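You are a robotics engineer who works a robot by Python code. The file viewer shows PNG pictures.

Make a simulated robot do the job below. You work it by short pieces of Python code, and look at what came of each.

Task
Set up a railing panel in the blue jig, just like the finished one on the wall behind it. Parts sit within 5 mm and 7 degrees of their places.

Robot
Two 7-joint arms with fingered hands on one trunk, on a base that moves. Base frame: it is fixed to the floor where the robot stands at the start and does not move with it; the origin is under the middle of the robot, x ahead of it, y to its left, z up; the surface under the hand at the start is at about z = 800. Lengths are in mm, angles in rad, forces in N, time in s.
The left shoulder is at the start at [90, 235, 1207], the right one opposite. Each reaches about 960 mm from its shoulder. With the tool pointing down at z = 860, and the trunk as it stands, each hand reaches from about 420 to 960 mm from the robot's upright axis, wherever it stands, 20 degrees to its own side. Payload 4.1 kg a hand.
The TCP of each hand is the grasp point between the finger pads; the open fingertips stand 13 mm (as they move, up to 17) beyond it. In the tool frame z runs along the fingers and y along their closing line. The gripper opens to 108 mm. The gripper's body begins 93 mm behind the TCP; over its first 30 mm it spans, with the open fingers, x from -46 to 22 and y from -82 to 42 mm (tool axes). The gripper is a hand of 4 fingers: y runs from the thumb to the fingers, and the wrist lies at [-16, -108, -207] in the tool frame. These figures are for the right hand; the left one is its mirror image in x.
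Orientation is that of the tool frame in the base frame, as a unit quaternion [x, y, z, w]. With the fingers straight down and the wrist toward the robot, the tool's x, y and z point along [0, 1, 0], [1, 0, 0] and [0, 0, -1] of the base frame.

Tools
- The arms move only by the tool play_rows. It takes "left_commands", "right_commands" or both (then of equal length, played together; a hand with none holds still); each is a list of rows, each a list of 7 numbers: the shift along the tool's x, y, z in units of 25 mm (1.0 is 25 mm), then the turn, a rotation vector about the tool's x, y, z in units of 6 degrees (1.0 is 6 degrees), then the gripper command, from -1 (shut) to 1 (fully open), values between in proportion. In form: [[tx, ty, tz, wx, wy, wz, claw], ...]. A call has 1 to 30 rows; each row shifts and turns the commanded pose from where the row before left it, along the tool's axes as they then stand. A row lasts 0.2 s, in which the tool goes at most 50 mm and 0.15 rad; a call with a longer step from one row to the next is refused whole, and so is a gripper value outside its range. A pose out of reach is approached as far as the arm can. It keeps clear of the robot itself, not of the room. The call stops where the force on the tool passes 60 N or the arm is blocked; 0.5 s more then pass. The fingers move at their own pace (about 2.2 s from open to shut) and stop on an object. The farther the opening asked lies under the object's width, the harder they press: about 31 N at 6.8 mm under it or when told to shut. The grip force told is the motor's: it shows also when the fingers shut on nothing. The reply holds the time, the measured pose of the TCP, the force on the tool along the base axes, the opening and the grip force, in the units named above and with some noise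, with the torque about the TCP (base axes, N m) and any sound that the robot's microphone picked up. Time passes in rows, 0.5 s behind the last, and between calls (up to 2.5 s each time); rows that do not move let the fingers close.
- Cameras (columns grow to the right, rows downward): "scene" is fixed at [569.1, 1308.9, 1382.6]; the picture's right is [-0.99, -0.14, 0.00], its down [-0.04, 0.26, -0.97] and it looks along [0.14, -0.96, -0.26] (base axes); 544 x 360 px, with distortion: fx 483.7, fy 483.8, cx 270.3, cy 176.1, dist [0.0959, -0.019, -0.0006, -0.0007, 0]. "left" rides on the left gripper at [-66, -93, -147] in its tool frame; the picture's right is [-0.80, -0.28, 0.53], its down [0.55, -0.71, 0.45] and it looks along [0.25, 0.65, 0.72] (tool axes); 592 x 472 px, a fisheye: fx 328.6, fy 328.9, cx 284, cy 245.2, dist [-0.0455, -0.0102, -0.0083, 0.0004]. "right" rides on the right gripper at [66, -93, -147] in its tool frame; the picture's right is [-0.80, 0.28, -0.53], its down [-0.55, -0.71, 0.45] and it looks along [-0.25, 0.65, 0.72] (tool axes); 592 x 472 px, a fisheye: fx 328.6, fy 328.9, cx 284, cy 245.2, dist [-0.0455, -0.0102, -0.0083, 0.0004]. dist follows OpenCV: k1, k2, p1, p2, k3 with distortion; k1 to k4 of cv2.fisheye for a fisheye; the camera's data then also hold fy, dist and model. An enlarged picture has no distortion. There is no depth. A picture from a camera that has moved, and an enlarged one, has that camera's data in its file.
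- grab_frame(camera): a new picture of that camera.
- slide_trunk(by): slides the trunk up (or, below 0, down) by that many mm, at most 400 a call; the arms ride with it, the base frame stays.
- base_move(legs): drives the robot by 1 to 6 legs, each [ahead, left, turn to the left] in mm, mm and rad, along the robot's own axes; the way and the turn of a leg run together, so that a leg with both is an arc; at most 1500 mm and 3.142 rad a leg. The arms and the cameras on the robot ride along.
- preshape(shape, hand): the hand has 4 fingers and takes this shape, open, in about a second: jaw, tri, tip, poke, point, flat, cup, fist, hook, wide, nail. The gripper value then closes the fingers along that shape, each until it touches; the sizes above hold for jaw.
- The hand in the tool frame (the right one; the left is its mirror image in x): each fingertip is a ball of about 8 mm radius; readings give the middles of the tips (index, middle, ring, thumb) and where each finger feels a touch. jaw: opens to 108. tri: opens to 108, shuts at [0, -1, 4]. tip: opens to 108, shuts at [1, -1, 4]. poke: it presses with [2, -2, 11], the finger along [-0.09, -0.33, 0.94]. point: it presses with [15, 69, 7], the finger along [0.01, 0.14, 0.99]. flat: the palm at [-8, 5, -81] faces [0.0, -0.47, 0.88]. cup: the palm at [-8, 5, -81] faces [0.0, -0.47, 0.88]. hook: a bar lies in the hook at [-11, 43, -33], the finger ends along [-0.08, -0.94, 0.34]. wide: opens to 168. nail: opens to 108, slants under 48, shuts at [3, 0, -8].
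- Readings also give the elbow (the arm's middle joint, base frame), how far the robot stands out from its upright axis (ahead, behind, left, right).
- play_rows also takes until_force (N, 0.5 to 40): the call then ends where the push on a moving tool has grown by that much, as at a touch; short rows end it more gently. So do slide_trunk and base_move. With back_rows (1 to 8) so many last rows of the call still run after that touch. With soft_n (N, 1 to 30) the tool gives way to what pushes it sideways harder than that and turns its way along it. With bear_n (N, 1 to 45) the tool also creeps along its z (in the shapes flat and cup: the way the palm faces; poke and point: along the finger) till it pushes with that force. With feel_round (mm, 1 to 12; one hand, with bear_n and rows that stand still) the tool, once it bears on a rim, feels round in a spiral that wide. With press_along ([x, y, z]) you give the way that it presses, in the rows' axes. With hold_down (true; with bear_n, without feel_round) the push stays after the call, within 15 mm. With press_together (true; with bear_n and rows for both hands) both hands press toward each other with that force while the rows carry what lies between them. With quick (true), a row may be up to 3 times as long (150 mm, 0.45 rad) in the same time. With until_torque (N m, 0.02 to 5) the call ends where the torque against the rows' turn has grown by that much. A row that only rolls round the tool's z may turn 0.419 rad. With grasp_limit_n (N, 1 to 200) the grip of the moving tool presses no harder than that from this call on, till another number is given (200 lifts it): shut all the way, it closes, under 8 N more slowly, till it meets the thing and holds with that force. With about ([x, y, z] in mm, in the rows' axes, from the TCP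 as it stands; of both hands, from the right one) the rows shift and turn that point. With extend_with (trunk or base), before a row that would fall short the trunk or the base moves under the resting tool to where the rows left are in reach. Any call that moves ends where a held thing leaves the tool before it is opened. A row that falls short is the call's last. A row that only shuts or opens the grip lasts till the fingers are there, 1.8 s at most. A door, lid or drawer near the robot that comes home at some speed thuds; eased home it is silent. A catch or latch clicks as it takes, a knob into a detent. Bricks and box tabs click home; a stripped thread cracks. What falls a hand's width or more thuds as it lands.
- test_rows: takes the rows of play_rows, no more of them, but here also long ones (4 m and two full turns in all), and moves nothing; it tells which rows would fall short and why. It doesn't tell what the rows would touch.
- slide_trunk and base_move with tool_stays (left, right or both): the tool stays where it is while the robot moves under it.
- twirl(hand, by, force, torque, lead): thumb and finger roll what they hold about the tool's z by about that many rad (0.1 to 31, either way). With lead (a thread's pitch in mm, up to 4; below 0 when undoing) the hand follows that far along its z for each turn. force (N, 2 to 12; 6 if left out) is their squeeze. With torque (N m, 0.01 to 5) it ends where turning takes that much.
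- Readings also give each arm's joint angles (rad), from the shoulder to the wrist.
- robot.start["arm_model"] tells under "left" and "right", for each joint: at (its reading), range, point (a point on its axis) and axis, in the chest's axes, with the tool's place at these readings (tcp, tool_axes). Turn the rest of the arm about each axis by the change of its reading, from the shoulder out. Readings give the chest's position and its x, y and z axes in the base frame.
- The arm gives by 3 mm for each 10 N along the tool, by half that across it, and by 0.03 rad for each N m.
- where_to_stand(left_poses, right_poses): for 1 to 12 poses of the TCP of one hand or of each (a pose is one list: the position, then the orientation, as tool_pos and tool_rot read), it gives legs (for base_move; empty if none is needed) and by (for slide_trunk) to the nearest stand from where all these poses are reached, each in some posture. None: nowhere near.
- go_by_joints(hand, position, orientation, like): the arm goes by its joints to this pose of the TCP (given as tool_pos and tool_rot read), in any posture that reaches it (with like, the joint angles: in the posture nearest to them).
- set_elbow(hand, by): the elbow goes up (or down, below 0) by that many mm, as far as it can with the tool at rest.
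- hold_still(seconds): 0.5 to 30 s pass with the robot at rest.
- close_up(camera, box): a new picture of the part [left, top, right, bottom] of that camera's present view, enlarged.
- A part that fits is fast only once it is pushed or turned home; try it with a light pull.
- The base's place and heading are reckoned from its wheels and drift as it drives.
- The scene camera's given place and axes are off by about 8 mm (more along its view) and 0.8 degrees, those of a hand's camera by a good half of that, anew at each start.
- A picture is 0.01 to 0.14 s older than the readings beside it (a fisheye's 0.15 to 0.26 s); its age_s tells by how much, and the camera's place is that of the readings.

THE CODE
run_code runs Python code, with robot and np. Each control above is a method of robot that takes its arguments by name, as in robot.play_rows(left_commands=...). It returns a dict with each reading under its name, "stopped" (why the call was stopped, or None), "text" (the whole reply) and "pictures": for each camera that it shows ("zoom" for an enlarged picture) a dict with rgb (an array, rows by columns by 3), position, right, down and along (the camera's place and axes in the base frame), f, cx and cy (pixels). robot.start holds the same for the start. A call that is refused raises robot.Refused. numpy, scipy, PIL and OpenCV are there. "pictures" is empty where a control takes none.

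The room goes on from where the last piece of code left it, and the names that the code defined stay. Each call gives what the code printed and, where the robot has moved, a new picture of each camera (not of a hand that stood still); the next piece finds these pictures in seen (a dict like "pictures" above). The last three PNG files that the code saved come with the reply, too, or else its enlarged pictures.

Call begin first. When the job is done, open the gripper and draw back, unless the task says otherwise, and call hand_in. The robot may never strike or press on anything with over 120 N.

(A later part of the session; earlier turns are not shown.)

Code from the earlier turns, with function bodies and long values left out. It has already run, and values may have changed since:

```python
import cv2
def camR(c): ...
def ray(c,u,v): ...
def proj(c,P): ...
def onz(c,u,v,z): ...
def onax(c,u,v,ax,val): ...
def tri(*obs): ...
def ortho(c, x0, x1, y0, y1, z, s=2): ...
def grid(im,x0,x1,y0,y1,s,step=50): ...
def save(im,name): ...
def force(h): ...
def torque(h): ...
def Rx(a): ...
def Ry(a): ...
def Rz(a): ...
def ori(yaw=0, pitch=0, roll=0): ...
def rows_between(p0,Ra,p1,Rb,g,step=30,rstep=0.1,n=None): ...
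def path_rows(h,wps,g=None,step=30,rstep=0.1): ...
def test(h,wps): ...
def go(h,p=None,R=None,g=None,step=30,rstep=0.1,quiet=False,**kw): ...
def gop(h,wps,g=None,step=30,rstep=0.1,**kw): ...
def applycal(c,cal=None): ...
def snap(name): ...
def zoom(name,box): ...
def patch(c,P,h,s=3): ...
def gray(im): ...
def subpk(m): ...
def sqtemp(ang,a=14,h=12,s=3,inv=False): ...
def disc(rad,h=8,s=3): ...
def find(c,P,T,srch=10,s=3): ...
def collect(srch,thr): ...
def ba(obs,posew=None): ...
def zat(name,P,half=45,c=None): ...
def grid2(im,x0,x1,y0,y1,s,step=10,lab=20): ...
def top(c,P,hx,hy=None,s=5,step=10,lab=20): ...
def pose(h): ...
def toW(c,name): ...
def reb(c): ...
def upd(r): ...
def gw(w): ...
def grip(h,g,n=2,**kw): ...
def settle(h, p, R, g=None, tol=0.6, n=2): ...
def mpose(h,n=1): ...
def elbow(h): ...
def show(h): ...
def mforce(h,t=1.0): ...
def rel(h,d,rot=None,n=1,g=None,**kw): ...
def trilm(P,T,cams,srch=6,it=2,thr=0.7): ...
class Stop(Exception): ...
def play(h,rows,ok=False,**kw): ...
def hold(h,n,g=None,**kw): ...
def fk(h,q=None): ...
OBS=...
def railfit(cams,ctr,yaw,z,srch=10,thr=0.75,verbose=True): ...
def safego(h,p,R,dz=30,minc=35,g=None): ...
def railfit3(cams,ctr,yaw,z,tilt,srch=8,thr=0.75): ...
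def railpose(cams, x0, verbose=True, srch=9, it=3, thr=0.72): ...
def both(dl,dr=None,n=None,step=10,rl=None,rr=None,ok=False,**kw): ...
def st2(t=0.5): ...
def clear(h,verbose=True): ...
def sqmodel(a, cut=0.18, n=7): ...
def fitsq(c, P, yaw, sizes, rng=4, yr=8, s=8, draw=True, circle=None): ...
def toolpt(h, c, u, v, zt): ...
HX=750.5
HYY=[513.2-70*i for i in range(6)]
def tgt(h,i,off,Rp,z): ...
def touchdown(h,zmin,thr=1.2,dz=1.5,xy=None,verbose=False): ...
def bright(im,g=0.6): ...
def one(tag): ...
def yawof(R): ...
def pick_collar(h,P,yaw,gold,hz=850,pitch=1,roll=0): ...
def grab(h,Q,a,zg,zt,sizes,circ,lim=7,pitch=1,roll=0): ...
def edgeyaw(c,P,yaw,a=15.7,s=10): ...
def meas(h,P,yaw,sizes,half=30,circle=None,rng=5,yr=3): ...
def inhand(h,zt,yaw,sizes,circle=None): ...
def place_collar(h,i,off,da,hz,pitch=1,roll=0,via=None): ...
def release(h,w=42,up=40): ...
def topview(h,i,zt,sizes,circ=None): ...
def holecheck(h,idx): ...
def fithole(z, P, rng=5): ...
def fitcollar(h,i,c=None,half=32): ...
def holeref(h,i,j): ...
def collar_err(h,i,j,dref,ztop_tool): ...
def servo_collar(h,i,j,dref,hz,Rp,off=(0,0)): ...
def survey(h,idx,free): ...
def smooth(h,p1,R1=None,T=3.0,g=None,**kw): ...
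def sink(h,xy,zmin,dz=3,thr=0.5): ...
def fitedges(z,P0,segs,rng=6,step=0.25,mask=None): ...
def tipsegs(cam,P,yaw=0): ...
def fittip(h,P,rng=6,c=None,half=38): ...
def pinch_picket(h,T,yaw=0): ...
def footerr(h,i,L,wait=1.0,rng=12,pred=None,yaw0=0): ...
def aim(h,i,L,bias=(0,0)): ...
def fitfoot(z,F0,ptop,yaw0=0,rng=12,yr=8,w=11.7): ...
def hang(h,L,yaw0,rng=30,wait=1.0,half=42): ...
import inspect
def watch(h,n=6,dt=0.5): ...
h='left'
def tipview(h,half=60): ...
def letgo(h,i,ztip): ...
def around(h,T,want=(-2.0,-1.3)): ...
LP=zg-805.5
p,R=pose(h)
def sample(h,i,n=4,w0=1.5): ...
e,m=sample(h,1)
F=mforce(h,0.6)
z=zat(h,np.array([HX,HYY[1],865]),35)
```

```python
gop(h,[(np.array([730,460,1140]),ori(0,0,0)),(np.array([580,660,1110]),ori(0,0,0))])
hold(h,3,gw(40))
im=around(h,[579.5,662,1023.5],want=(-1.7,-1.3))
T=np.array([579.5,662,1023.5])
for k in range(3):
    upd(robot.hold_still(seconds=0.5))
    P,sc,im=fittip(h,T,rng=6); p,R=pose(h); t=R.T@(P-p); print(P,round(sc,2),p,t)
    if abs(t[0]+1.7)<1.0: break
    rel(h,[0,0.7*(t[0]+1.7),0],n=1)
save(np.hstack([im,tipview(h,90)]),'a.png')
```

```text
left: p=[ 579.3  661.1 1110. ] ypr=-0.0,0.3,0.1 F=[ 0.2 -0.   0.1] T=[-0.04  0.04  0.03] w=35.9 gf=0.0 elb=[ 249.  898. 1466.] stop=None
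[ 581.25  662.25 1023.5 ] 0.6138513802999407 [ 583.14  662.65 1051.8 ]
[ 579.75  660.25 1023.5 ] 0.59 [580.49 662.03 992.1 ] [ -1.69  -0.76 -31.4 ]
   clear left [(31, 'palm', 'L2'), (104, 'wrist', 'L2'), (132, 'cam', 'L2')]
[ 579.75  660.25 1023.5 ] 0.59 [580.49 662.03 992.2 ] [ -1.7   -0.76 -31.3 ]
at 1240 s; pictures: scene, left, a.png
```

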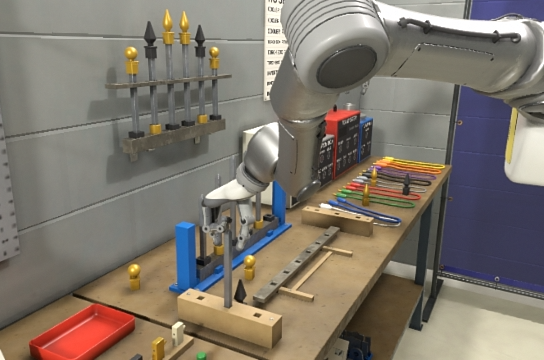

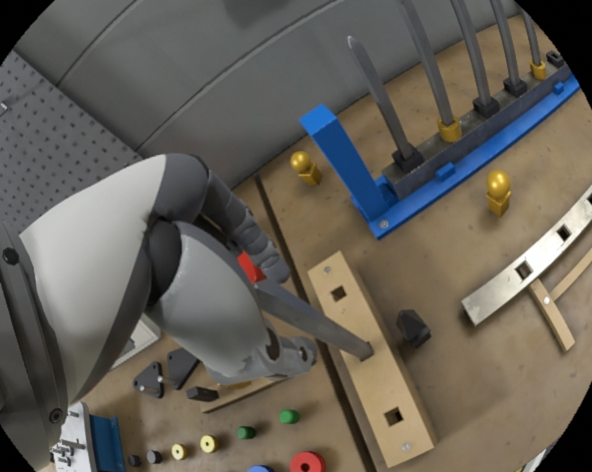

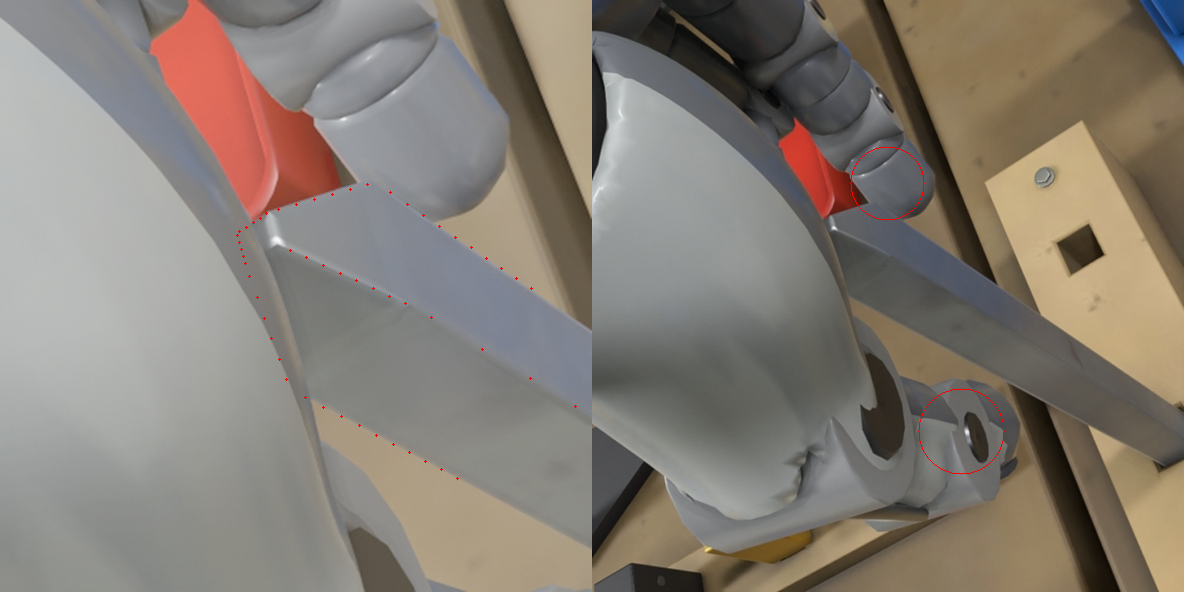

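```python
hold(h,8,-1,grasp_limit_n=13)
zg=pose(h)[0][2]; LP=zg-805.5; print(LP)
watch(h,1)
rel(h,[0,0,15],n=4)
watch(h,2)
p,R=pose(h)
smooth(h,np.array([p[0],p[1],1100]),None,T=4.0)
del OBS['L2']
watch(h,1)
for k in range(2): out=hang(h,LP,0,rng=20,wait=0.6)
print(test(h,[(np.array([630,163,1100]),ori(0,1,0)),(np.array([752,164,1065]),ori(0,1,0)),(np.array([752,164,993]),ori(0,1,0))]))
smooth(h,np.array([630,163,1100]),ori(0,1.0,0),T=8.0)
clear(h); show(h); watch(h,1)
```

```text
186.39999999999998
    [-0.7, 9.4, 3.0] [-0.6, -14.3, 3.8] w 6.3 f 13.4 F [0.14, -0.17, 0.15] [-0.7, 4.1, 5.3] [0.6, -8.1, 2.7]
    [-0.9, 9.2, 4.8] [-0.6, -14.3, 3.8] w 5.6 f 12.6 F [0.0, -0.34, -1.92] [-0.9, 3.7, 5.2] [-0.6, -8.0, 2.4]
    [-0.9, 9.2, 4.8] [-0.6, -14.3, 3.8] w 6.3 f 12.9 F [0.04, -0.25, -2.34] [-0.6, 4.7, 5.5] [0.3, -8.3, 2.5]
    [-0.9, 9.2, 4.8] [-0.6, -14.3, 3.8] w 6.2 f 12.8 F [-0.21, -0.24, -2.5] [-1.3, 4.0, 3.4] [0.7, -8.0, 2.6]
  hang [-5.  -2.7] yaw 0.0 hand 0.1 sc 0.72 [[-0.3, 4.0, 5.4], None, None, [-0.1, -8.2, 2.3]]
  hang [-6.9 -2.4] yaw -0.8 hand 0.1 sc 0.72 [[-1.0, 3.9, 4.3], None, None, [-0.3, -7.5, 3.2]]
every row is in reach
left fingertips at the last pose, as now bent (base frame): [[770.0, -108.0, 988.0], [761.0, -94.0, 1056.0], [765.0, -76.0, 1064.0], [748.0, -99.0, 990.0]]
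   clear left [(161, 'palm', 'P4'), (168, 'palm', 'P3'), (213, 'palm', 'P2')]
left: p=[ 629.2  164.3 1101.6] ypr=0.3,0.8,-0.0 F=[-0.2 -0.5 -2.6] T=[ 0.04 -0.04 -0.02] w=6.5 gf=12.8 elb=[ 445.  497. 1431.] stop=None
    [-0.9, 9.2, 4.8] [-0.6, -14.3, 3.8] w 5.3 f 12.7 F [-0.07, 0.16, -2.32] [-0.3, 4.1, 3.9] [-0.7, -7.2, 3.2]
at 1260 s; pictures: scene, left, 1949_zoom.png, 1952_zoom.png
```

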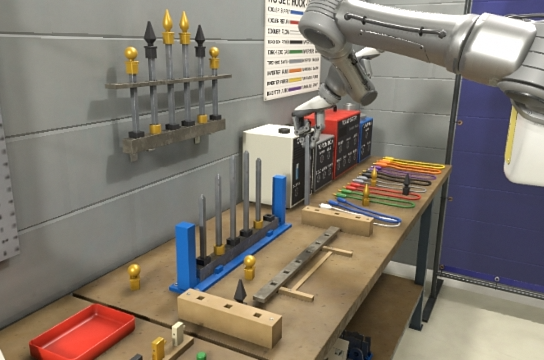

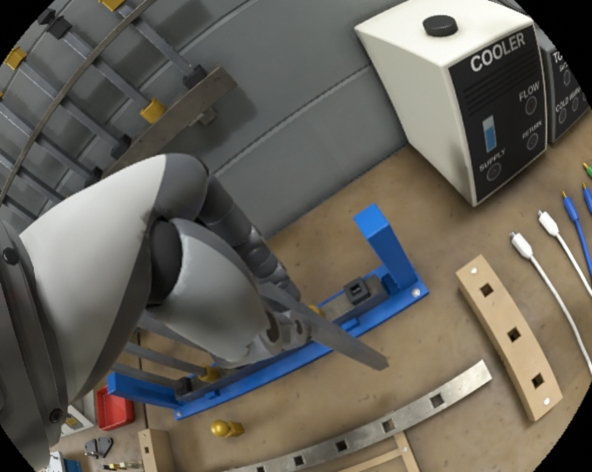

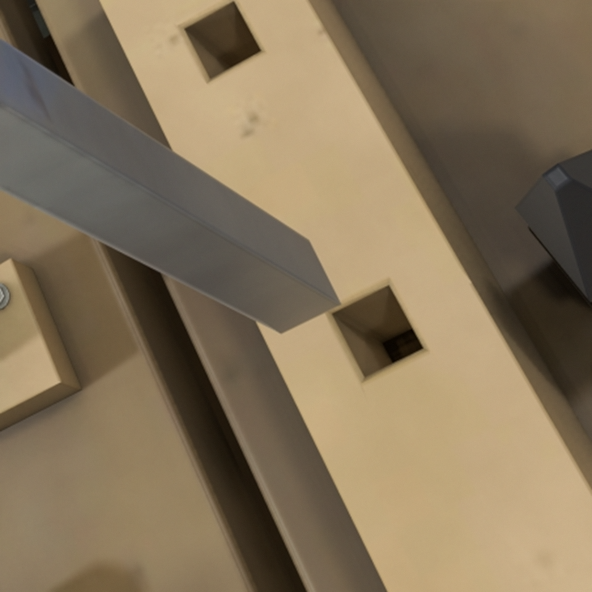

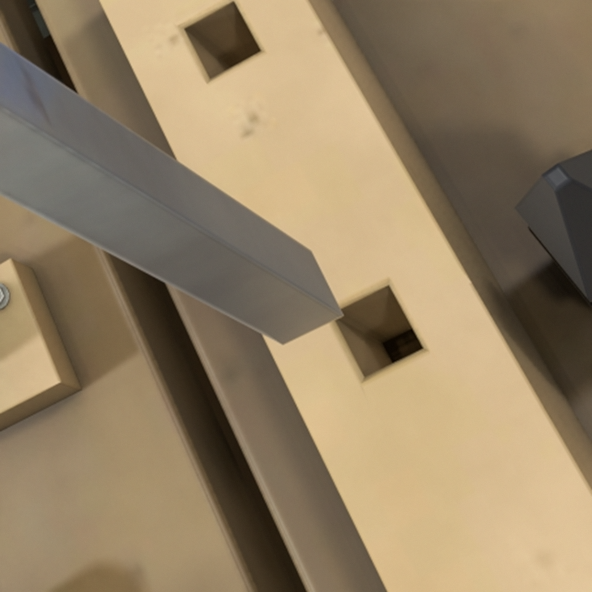

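```python
smooth(h,np.array([753,164,1067]),ori(0,1.4,0),T=4.5)
clear(h); show(h)
e,m=sample(h,5,3)
save(m['im'],'a.png')
```

```text
clear left [(78, 'palm', 'P4'), (97, 'palm', 'P3'), (141, 'wrist', 'P4')]
left: p=[ 753.5  162.5 1066.1] ypr=-0.0,1.2,-0.0 F=[ 0.8  0.6 -1.1] T=[-0.02  0.    0.  ] w=6.0 gf=12.7 elb=[ 441.  453. 1364.] stop=None
  foot err [-2.8 -1.5] pred [1.3 2.6] hang [-4.1 -4.1] yaw -5.5 sc 0.68 gap 22.2 collar [ 1.8 -3.2] Fz -2.4
  foot err [-1.1 -2.3] pred [1.3 2.6] hang [-2.4 -4.9] yaw -2.5 sc 0.68 gap 22.2 collar [ 1.8 -3.2] Fz -2.04
  foot err [-2.5 -2.7] pred [1.3 2.6] hang [-3.8 -5.3] yaw -4.8 sc 0.69 gap 22.2 collar [ 1.8 -3.2] Fz -2.2
[-2.16 -2.15] [0.74 0.5 ]
at 1268 s; pictures: scene, left, a.png
```

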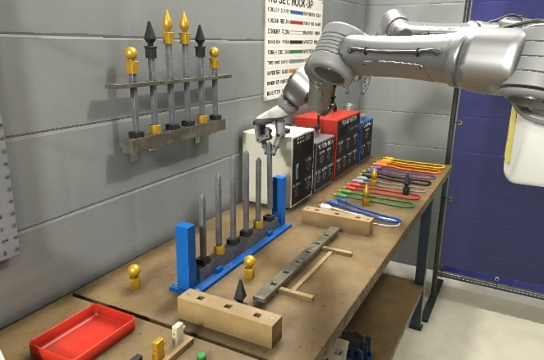

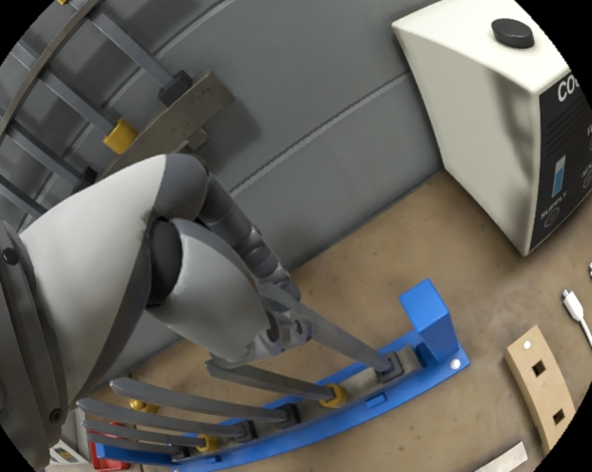

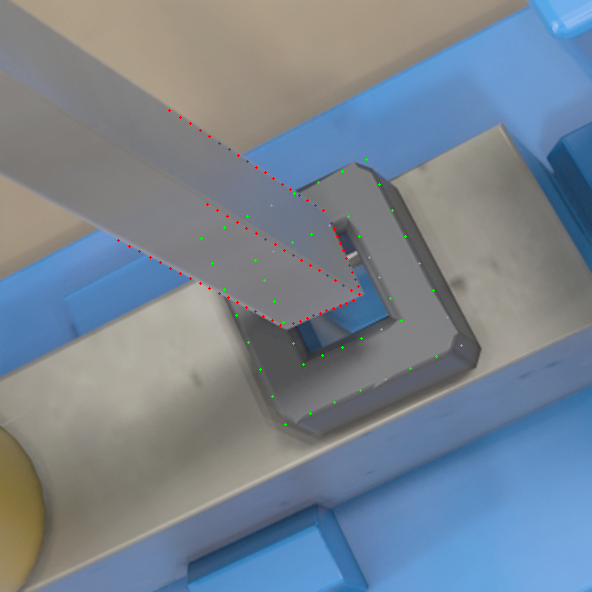

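```python
hold(h,2,-1,grasp_limit_n=11)
smooth(h,pose(h)[0]+np.array([2.0,2.0,-17.5]),ori(2,1.3,0),T=2.6)
e,m=sample(h,5,4)
save(m['im'],'a.png')
```

```text
foot err [-3.2 -0.8] pred [3.8 3.4] hang [-7.  -4.2] yaw -3.2 sc 0.71 gap 4.8 collar [ 0.9 -2.4] Fz -2.14
  foot err [-3.3 -1.1] pred [3.8 3.5] hang [-7.1 -4.6] yaw -7.0 sc 0.71 gap 4.8 collar [ 0.9 -2.5] Fz -2.16
  foot err [-3.2 -1.8] pred [4.1 3.5] hang [-7.3 -5.3] yaw -6.2 sc 0.71 gap 4.8 collar [ 0.6 -2.5] Fz -2.0
  foot err [-3.3 -2. ] pred [3.9 3.5] hang [-7.2 -5.5] yaw -7.0 sc 0.71 gap 4.8 collar [ 0.8 -2.5] Fz -2.16
[-3.28 -1.4 ] [0.04 0.48]
at 1275 s; pictures: scene, left, a.png
```

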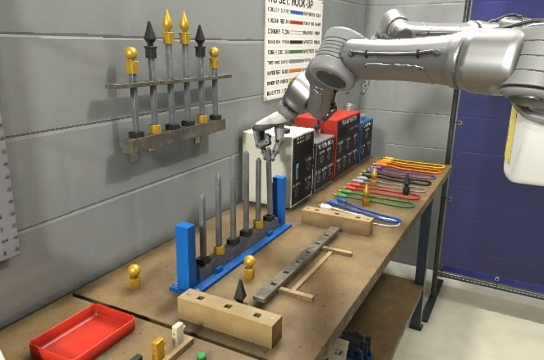

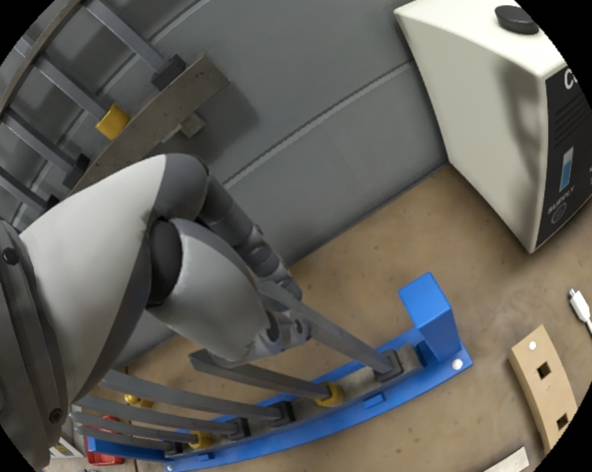

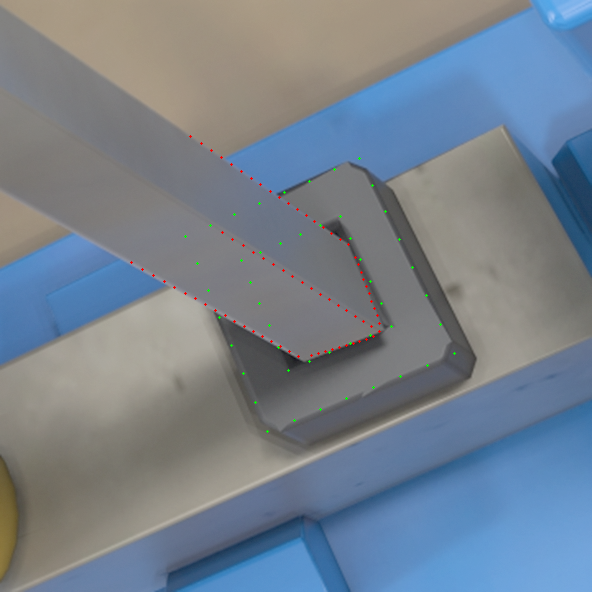

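```python
watch(h,4)
im1=tipview(h,60)
e,m=sample(h,5,2,0.5)
save(np.hstack([im1,m['im']]),'a.png')
```

```text
[-2.6, 8.7, 4.5] [-0.2, -12.9, 3.1] w 5.8 f 10.8 F [0.06, -0.02, -2.67] [-1.8, 4.7, 4.8] [-0.8, -6.4, 3.2]
    [-2.6, 8.7, 4.5] [-0.2, -12.9, 3.1] w 5.7 f 11.4 F [-0.4, 0.06, -2.58] [-1.4, 4.4, 4.7] [-1.8, -7.1, 3.2]
    [-2.6, 8.7, 4.5] [-0.2, -12.9, 3.1] w 5.0 f 11.4 F [0.02, 0.07, -2.37] [-1.9, 5.0, 4.7] [-1.7, -6.4, 3.5]
    [-2.6, 8.7, 4.5] [-0.2, -12.9, 3.1] w 4.9 f 11.1 F [0.24, 0.13, -2.79] [-2.0, 5.3, 5.1] [-0.9, -6.6, 2.4]
  foot err [-3.5 -1.3] pred [4.5 3.7] hang [-8. -5.] yaw -2.5 sc 0.72 gap 4.8 collar [ 0.1 -2.7] Fz -2.47
  foot err [-3.7 -0.1] pred [4.5 3.4] hang [-8.2 -3.5] yaw 0.0 sc 0.71 gap 4.8 collar [ 0.1 -2.4] Fz -1.95
[-3.59 -0.72] [0.1 0.6]
at 1278 s; pictures: scene, a.png
```

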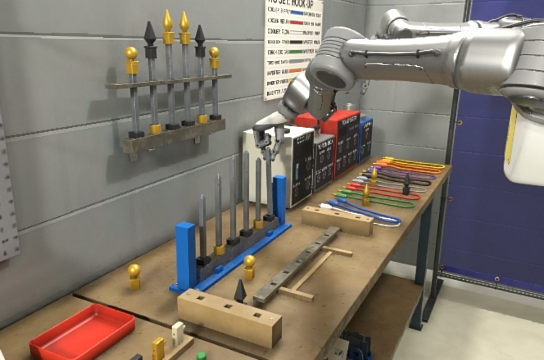

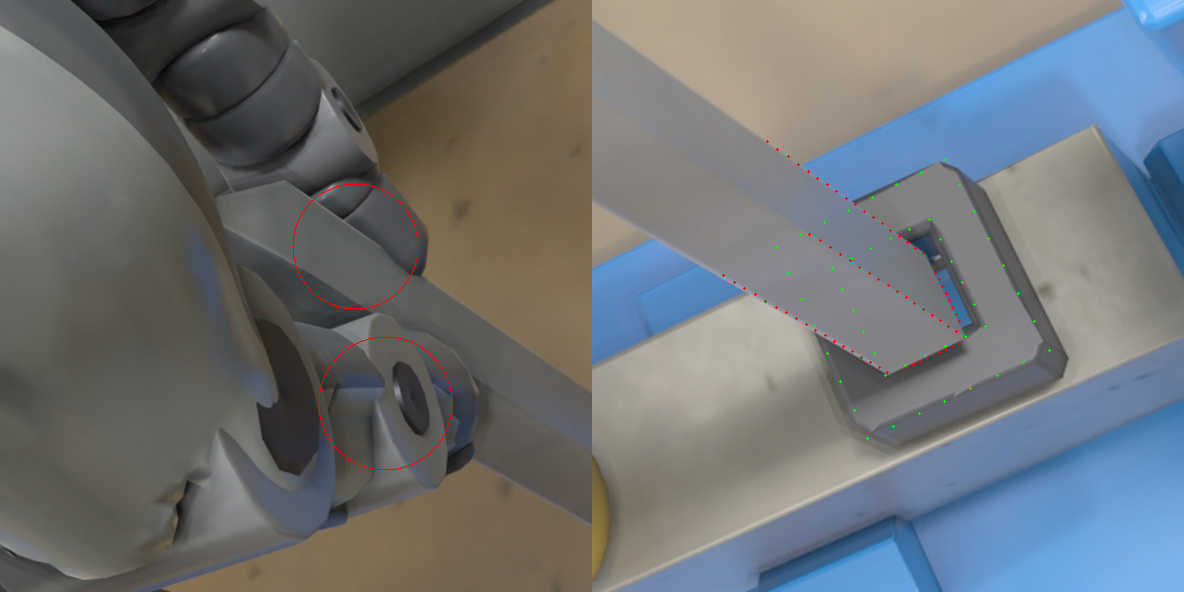

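```python
smooth(h,pose(h)[0]+np.array([3.2,0.8,-1]),ori(4,1.5,0),T=1.6)
e,m=sample(h,5,4,1.0)
save(m['im'],'a.png')
```

```text
foot err [-2.7  0.7] pred [6.9 3.8] hang [-9.6 -3.1] yaw 2.5 sc 0.68 gap 3.9 collar [ 0.8 -2.2] Fz -2.13
  foot err [-2.8 -0.3] pred [6.9 3.6] hang [-9.7 -3.9] yaw 3.2 sc 0.69 gap 3.9 collar [ 0.8 -2.1] Fz -2.5
  foot err [-2.5  0.9] pred [7.1 3.6] hang [-9.6 -2.7] yaw 3.0 sc 0.68 gap 3.9 collar [ 0.6 -2.1] Fz -1.84
  foot err [-2.9  1.2] pred [6.9 3.8] hang [-9.8 -2.6] yaw 3.2 sc 0.68 gap 3.9 collar [ 0.8 -2.2] Fz -2.55
[-2.73  0.61] [0.13 0.55]
at 1284 s; pictures: scene, a.png
```

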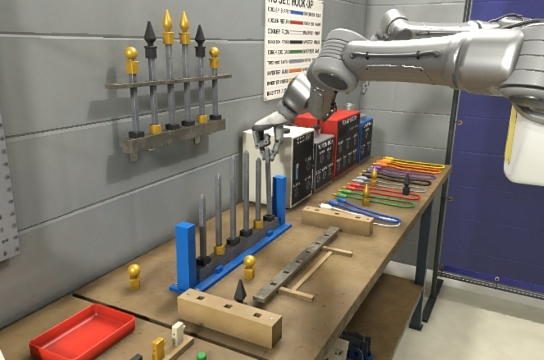

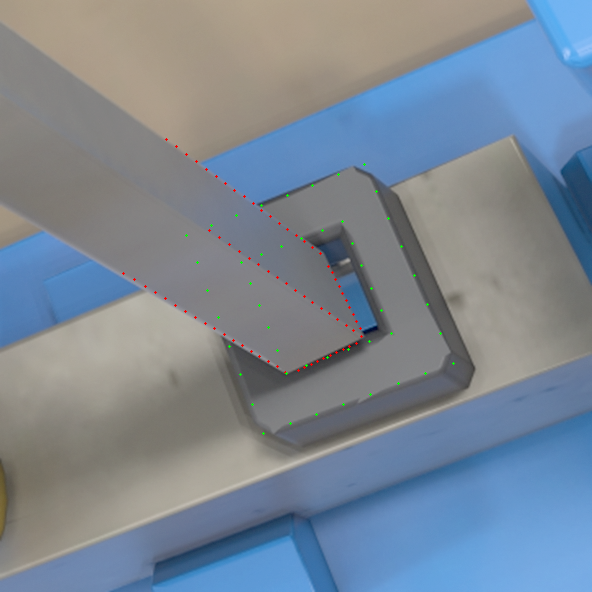

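```python
rel(h,[2.6,-0.4,0],n=3)
e,m=sample(h,5,2,0.8)
im0=m['im']
if abs(e[0])<1.5 and abs(e[1])<1.5:
    rel(h,[-e[0]*0.5,-e[1]*0.5,-6],n=4)
    F=mforce(h,0.6); print(pose(h)[0],F,pose(h)[0][2]-LP)
z=zat(h,np.array([HX,HYY[5],858]),35)
save(np.hstack([im0,bright(z['rgb'])]),'a.png')
```

```text
foot err [3.  1.9] pred [9.6 4.4] hang [-6.6 -2.5] yaw 1.8 sc 0.68 gap 3.7 collar [ 0.3 -3.2] Fz -2.54
  foot err [3.2 0.2] pred [9.6 4.4] hang [-6.4 -4.2] yaw 0.8 sc 0.68 gap 3.7 collar [ 0.3 -3.2] Fz -2.39
[3.07 1.03] [0.1  0.85]
at 1286 s; pictures: scene, a.png
```

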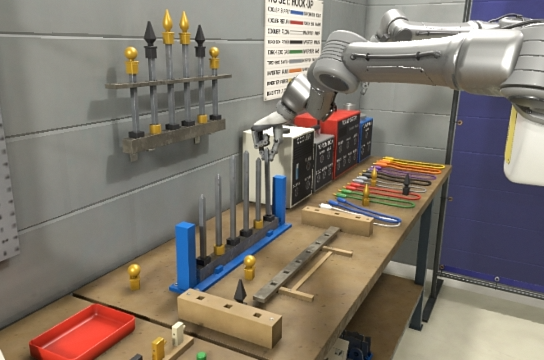

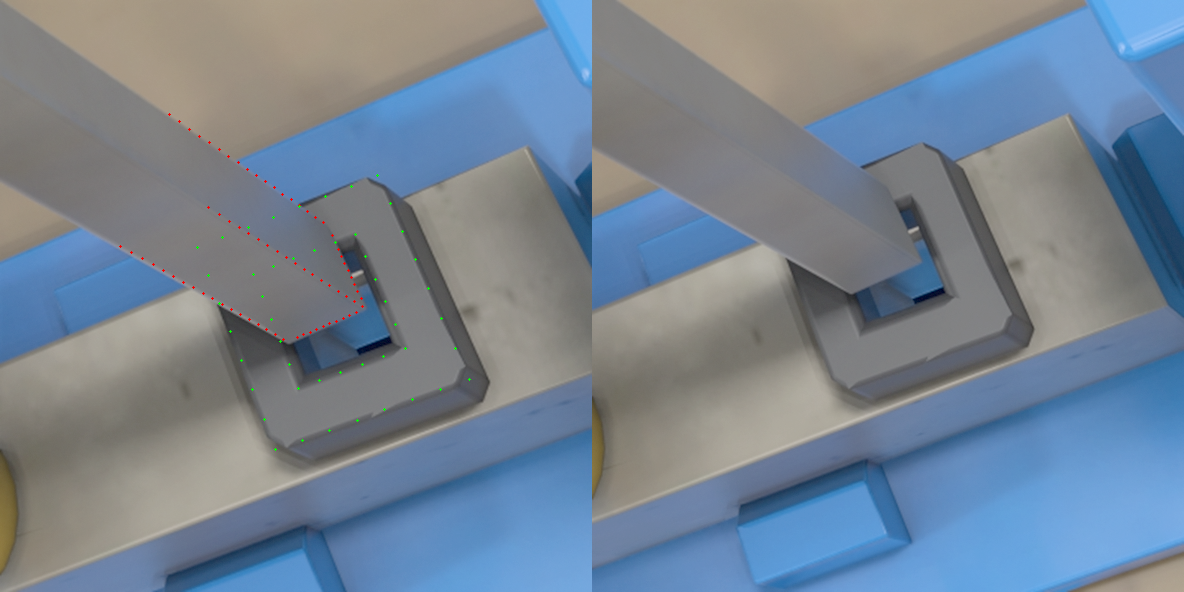

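```python
e=np.array([3.1,1.0])
for k in range(5):
    rel(h,[-0.65*e[0],-0.65*e[1],0],n=3)
    e,m=sample(h,5,2,0.8)
    if abs(e[0])<1.3 and abs(e[1])<1.3:
        rel(h,[0,0,-6],n=3)
        F=mforce(h,0.6); print(pose(h)[0],F,pose(h)[0][2]-LP)
        break
z=zat(h,np.array([HX,HYY[5],858]),35)
save(np.hstack([m['im'],bright(z['rgb'])]),'a.png')
```

```text
foot err [0.8 0.2] pred [5.9 3.2] hang [-5.1 -3. ] yaw 2.2 sc 0.68 gap 2.5 collar [ 2.  -1.5] Fz -2.88
  foot err [ 0.8 -0.5] pred [5.9 3.2] hang [-5.1 -3.7] yaw 2.2 sc 0.68 gap 2.5 collar [ 2.  -1.5] Fz -2.14
[ 0.76 -0.18] [0.   0.35]
[ 757.83  165.02 1042.2 ] [ 0.01 -0.36 -2.13] 855.8000000000001
at 1290 s; pictures: scene, left, a.png
```

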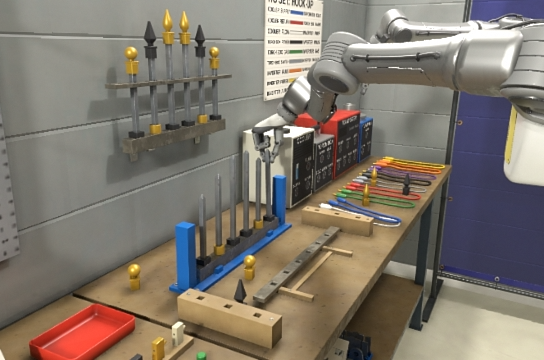

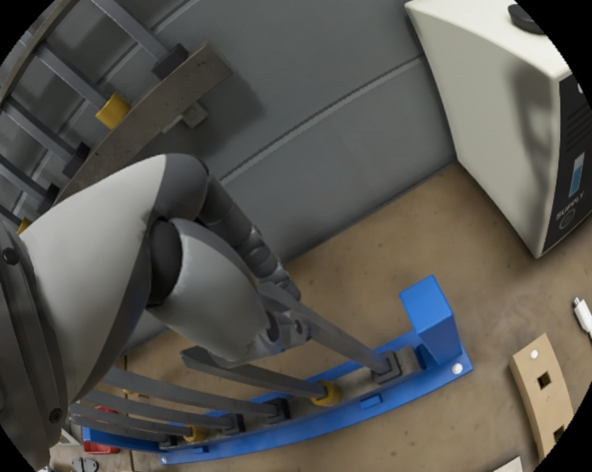

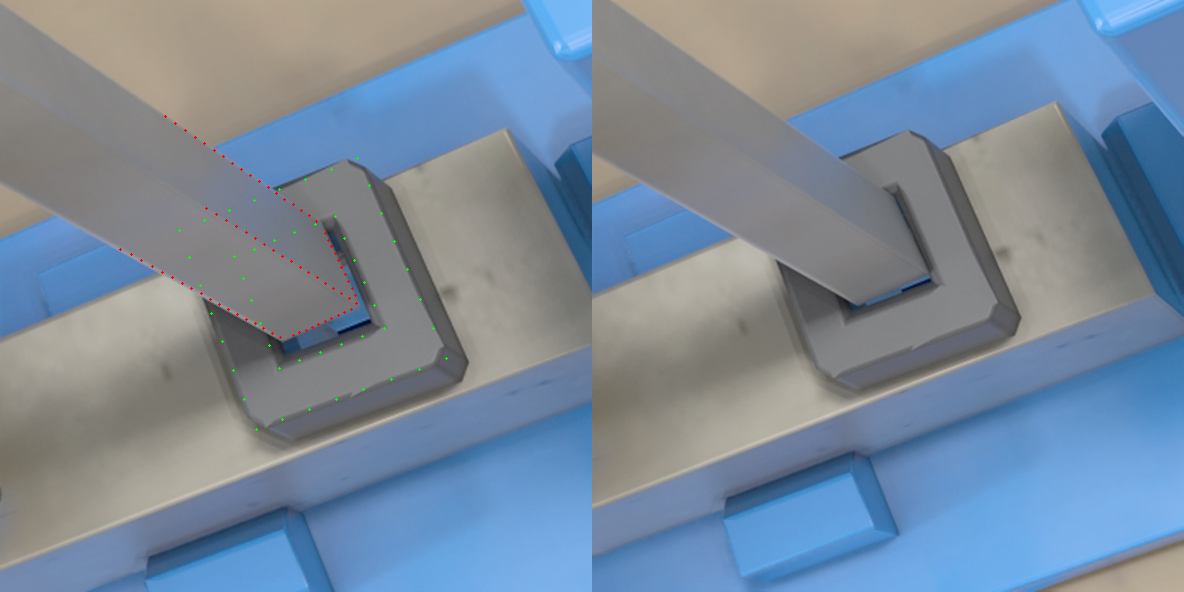

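```python
rel(h,[0,0,-3],rot=Rz(-2) if False else None,n=2)
print(pose(h)[0],mforce(h,0.5))
r=sink(h,(753.3,164),LP+805,3,0.5)
fz=pose(h)[0][2]-LP
print(r,pose(h)[0],fz)
z=zat(h,np.array([HX,HYY[5],858]),40)
save(bright(z['rgb']),'a.png')
```

```text
[ 758.59  164.97 1038.4 ] [ 0.12  0.14 -2.53]
   [ 757.2  163.5 1035.8] [-0.3  0.  -2.1]
   [ 755.7  164.5 1033.1] [-0.2 -0.1 -2.3]
   [ 754.5  163.7 1030.4] [-0.   0.1 -2.4]
   [ 755.3  164.6 1026.3] [-0.1  0.  -2.1]
   [ 754.3  164.4 1023.8] [-0.  -0.  -1.9]
   [ 755.4  163.7 1020.5] [-0.2 -0.3 -2.4]
   [ 754.   165.3 1016.9] [-0.   0.1 -2.4]
   [ 753.9  162.1 1015.6] [ 0.3  0.2 -2.2]
   [ 751.4  162.5 1010.1] [ 0.4 -0.2 -2.7]
   [ 753.2  164.2 1007.7] [ 0.8  0.4 -2.2]
   [ 754.2  163.4 1005.5] [ 0.2  0.1 -2. ]
   [ 752.7  164.7 1002.3] [ 0.2  0.2 -2.4]
   [752.7 164.9 999.7] [ 0.1  0.4 -2. ]
   [753.2 163.9 997.2] [-0.  -0.3 -2.3]
   [754.3 162.3 995.2] [-0.3  0.   1.8]
True [754.33 162.3  995.2 ] 808.8000000000001
at 1310 s; pictures: scene, left, a.png
```

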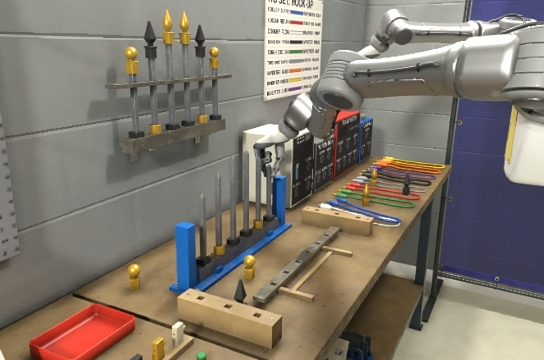

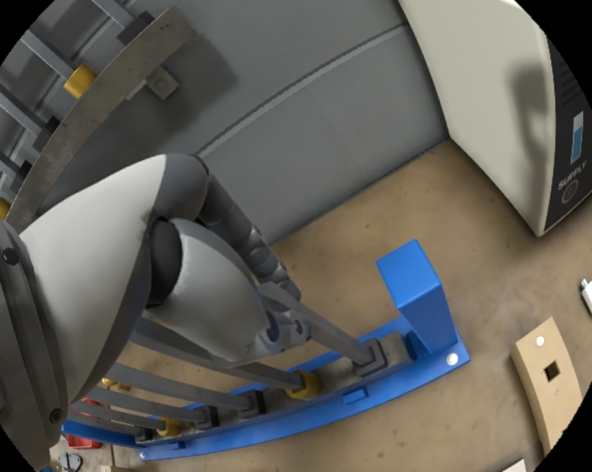

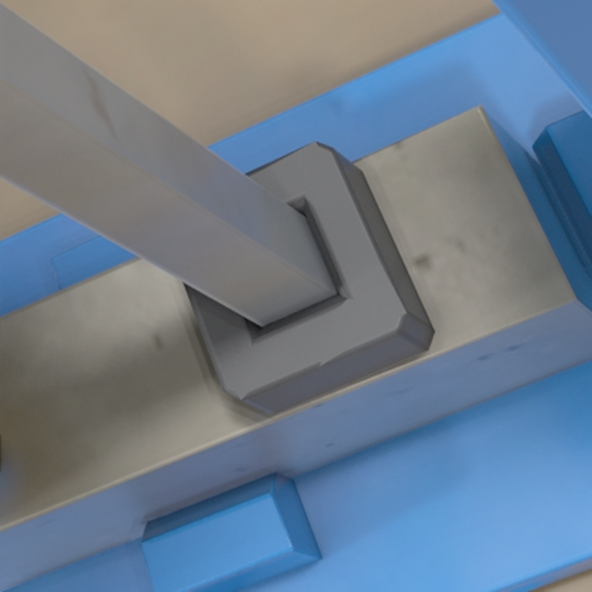

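```python
rel(h,[-1.5,1.5,0],n=1)
im=letgo(h,5,1027.)
save(im,'a.png')
gop(h,[(np.array([745,163,1160]),ori(0,0,0)),(np.array([690,380,1170]),ori(0,0,0))])
ZT=[1027.,1062.,1097.,1097.,1062.,1027.]
upd(robot.hold_still(seconds=0.7))
ims=[]
for i in (2,3,4,5):
    P,sc,im=fittip(h,np.array([750.5,HYY[i],ZT[i]]),rng=7); print(i,P-np.array([750.5,HYY[i],0]),round(sc,2)); ims.append(cv2.resize(im,(400,400)))
save(np.hstack(ims),'b.png')
```

```text
[753.36 164.19 995.4 ] [-0.   -0.2  -0.47]
35.3 [[0.0, 26.0, 4.2], [9.2, -3.2, -50.5], [25.9, -6.4, -60.3], [1.9, -26.5, 2.7]] None
left: p=[ 750.9  164.1 1064.7] ypr=4.0,1.3,0.0 F=[-0.1  0.3  0.4] T=[-0.   -0.02  0.01] w=35.3 gf=0.0 elb=[ 438.  451. 1355.] stop=None
[ 747.75  159.95 1027.  ] 0.6024406770474726
left: p=[ 688.3  383.1 1169. ] ypr=0.3,0.3,-0.5 F=[0.3 0.4 0.2] T=[-0.04  0.02  0.04] w=35.3 gf=0.1 elb=[ 418.  695. 1467.] stop=None
2 [  -2.25   -2.25 1097.  ] 0.61
3 [  -1.75   -0.75 1097.  ] 0.63
4 [  -1.5    0.  1062. ] 0.72
5 [  -1.75    1.   1027.  ] 0.77
at 1320 s; pictures: scene, left, a.png, b.png
```

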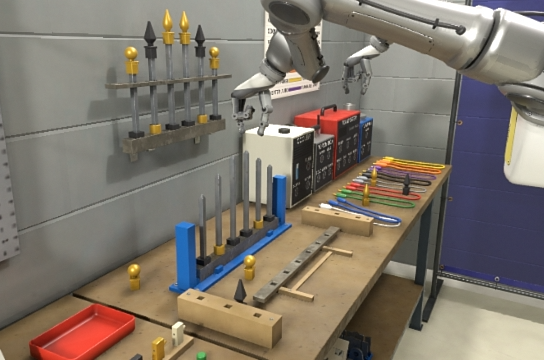

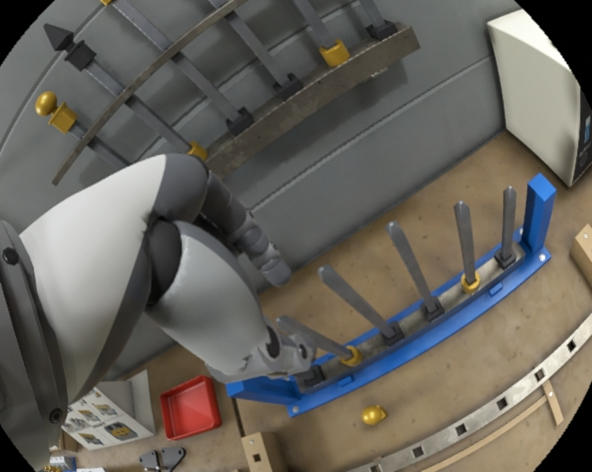

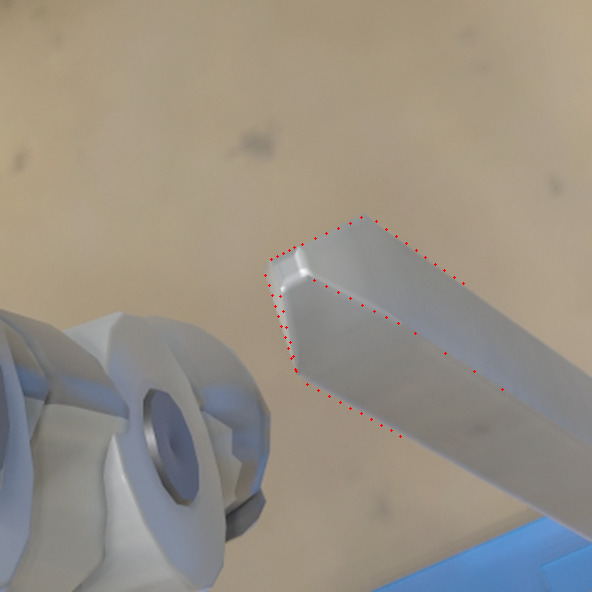

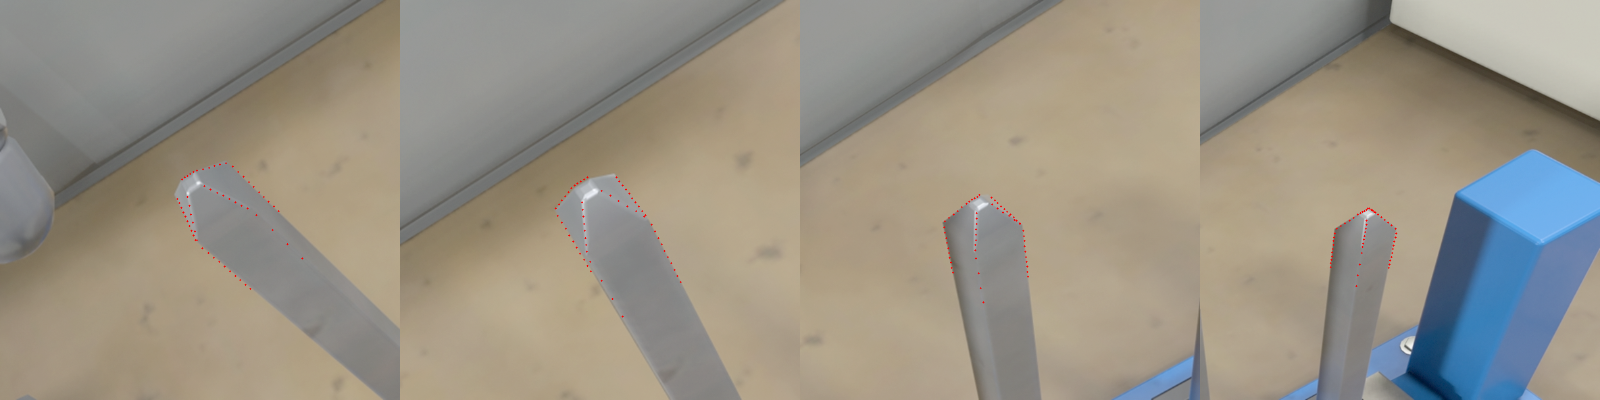

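```python
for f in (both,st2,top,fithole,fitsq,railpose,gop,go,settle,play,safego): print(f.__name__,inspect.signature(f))
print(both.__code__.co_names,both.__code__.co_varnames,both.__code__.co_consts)
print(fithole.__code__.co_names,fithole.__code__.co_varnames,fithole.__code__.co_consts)
R0=ori(0,0,0)
print(test('left',[(np.array([600,500,1150]),R0),(np.array([567,519,930]),R0),(np.array([567,519,822]),R0),(np.array([567,519,1115]),R0),(np.array([750,549,1115]),R0),(np.array([750,549,972]),R0)]))
print(test('right',[(np.array([567,97,1150]),R0),(np.array([567,97,930]),R0),(np.array([567,97,822]),R0),(np.array([567,97,1115]),R0),(np.array([750,127,1115]),R0),(np.array([750,127,972]),R0)]))
```

```text
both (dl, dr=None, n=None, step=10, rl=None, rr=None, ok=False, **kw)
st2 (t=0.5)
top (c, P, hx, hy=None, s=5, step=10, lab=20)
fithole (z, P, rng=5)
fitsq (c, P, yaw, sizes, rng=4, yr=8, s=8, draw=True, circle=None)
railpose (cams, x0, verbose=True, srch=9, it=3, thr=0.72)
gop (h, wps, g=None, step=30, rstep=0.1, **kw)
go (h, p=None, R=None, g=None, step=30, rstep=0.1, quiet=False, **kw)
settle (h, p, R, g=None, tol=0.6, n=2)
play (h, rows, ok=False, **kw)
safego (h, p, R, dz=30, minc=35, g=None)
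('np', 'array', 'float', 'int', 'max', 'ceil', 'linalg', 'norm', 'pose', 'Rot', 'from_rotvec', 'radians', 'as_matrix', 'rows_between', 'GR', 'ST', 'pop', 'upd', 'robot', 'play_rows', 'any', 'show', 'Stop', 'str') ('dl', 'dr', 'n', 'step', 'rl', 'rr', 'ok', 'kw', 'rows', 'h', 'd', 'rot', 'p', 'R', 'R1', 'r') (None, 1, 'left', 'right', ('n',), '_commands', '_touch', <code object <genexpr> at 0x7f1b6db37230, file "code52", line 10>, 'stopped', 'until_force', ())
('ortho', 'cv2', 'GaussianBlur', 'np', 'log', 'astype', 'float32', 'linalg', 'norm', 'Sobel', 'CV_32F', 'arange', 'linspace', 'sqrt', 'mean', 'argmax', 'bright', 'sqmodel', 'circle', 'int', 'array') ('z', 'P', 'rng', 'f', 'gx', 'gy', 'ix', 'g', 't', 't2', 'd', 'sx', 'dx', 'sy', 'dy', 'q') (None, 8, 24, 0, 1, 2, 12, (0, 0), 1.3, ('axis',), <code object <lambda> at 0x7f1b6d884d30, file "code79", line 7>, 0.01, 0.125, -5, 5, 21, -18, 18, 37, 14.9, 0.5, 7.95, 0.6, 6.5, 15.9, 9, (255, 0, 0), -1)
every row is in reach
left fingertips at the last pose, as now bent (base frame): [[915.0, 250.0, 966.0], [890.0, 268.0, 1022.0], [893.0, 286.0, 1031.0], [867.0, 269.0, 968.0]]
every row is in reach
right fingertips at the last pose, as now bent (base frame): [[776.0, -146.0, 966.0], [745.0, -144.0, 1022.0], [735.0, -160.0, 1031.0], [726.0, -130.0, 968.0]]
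at 1320 s; pictures: scene
```

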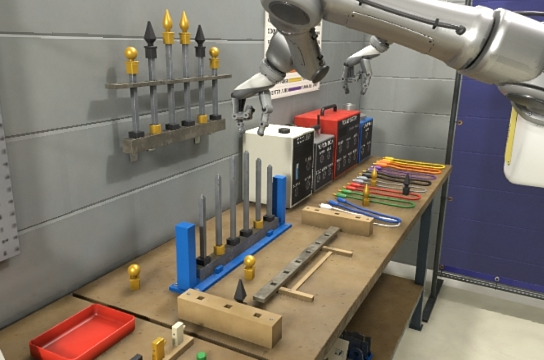

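```python
gop('left',[(np.array([580,519,1150]),R0),(np.array([567,519,885]),R0)],g=gw(54))
gop('right',[(np.array([567,97,1150]),R0),(np.array([567,97,885]),R0)],g=gw(54))
upd(robot.hold_still(seconds=0.7))
ims=[]
for hh,Y in (('left',500),('right',116)):
    c=snap(hh)
    z=zat(hh,np.array([567,Y,825.]),130)
    ims.append(top(z,np.array([567,Y,825.]),45,75,s=5))
print([i.shape for i in ims])
save(np.hstack(ims),'a.png')
```

```text
left: p=[570.8 518.1 883.6] ypr=-0.1,-0.2,-0.0 F=[-0.1 -0.8  0.2] T=[-0.01 -0.03  0.01] w=53.6 gf=0.1 elb=[ 374.  806. 1280.] stop=None
right: p=[569.8 100.3 885.3] ypr=0.1,0.1,-0.1 F=[-0.5  0.2 -0.5] T=[-0.02  0.    0.04] w=48.7 gf=0.1 elb=[ 251. -179. 1156.] stop=None
[(450, 750, 3), (450, 750, 3)]
at 1329 s; pictures: scene, right, left, a.png
```

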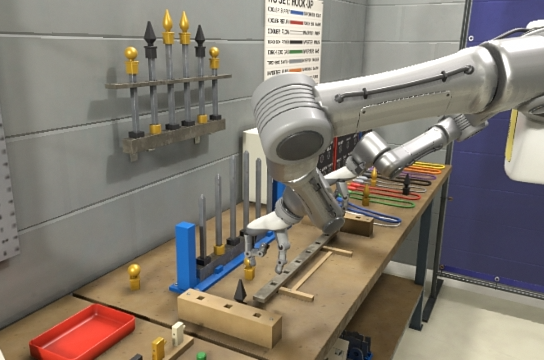

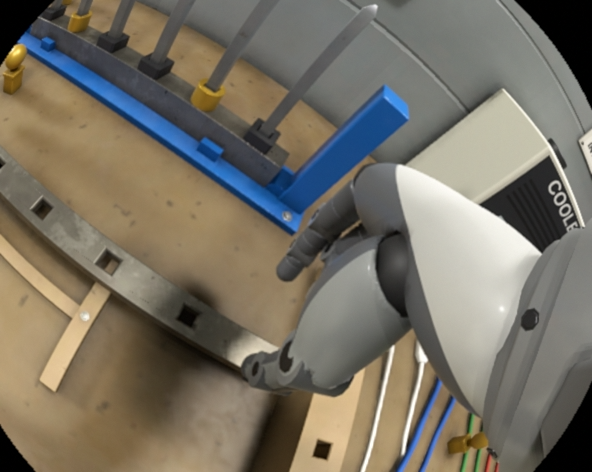

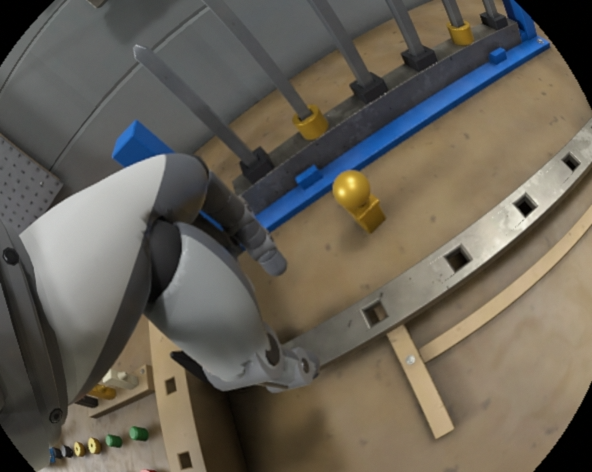

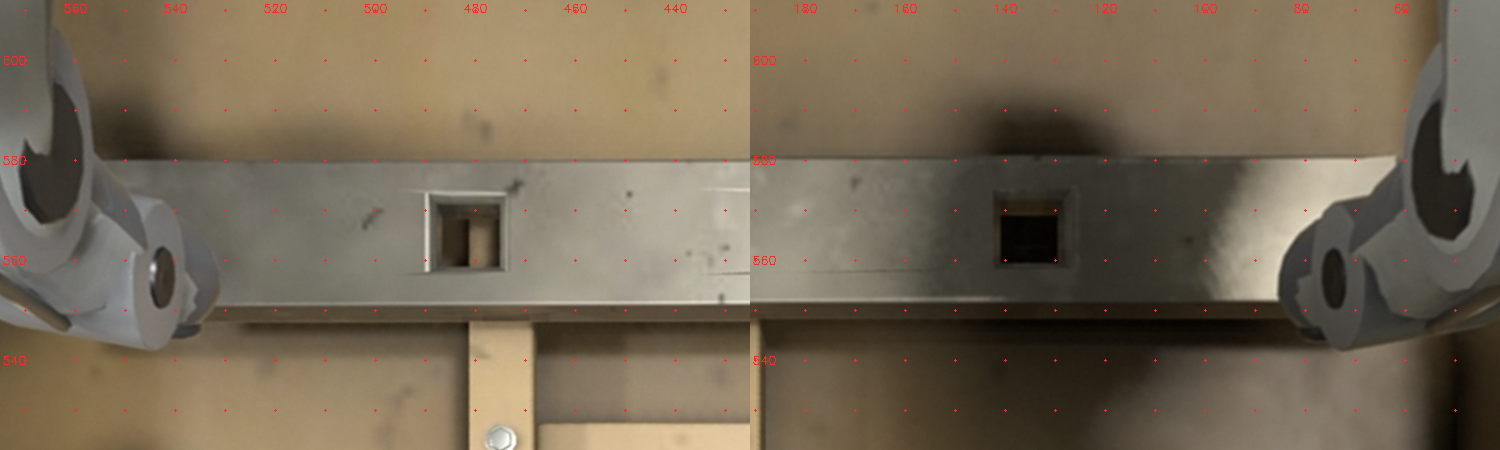

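```python
ims=[]
for hh,Ys in (('left',[482,412,342]),('right',[133,203,273])):
    c=snap(hh); print(hh,c['position'])
    res=[]
    for Y in Ys:
        z=zat(hh,np.array([566,Y,825.]),35)
        o=fithole(z,np.array([566,Y,825.]))
        print('  ',Y,[x for x in o if not (isinstance(x,np.ndarray) and x.ndim==3)])
        ims.append(cv2.resize([x for x in o if isinstance(x,np.ndarray) and x.ndim==3][0],(290,290)))
save(np.hstack(ims),'a.png')
```

```text
left [ 478.42  454.62 1030.97]
   482 [array([565.75, 481.38, 825.  ])]
   412 [array([565.88, 413.75, 825.  ])]
   342 [array([566., 346., 825.])]
right [ 479.45  164.28 1037.22]
   133 [array([563.25, 134.38, 825.  ])]
   203 [array([566.25, 202.38, 825.  ])]
   273 [array([566.25, 270.5 , 825.  ])]
at 1329 s; pictures: a.png
```

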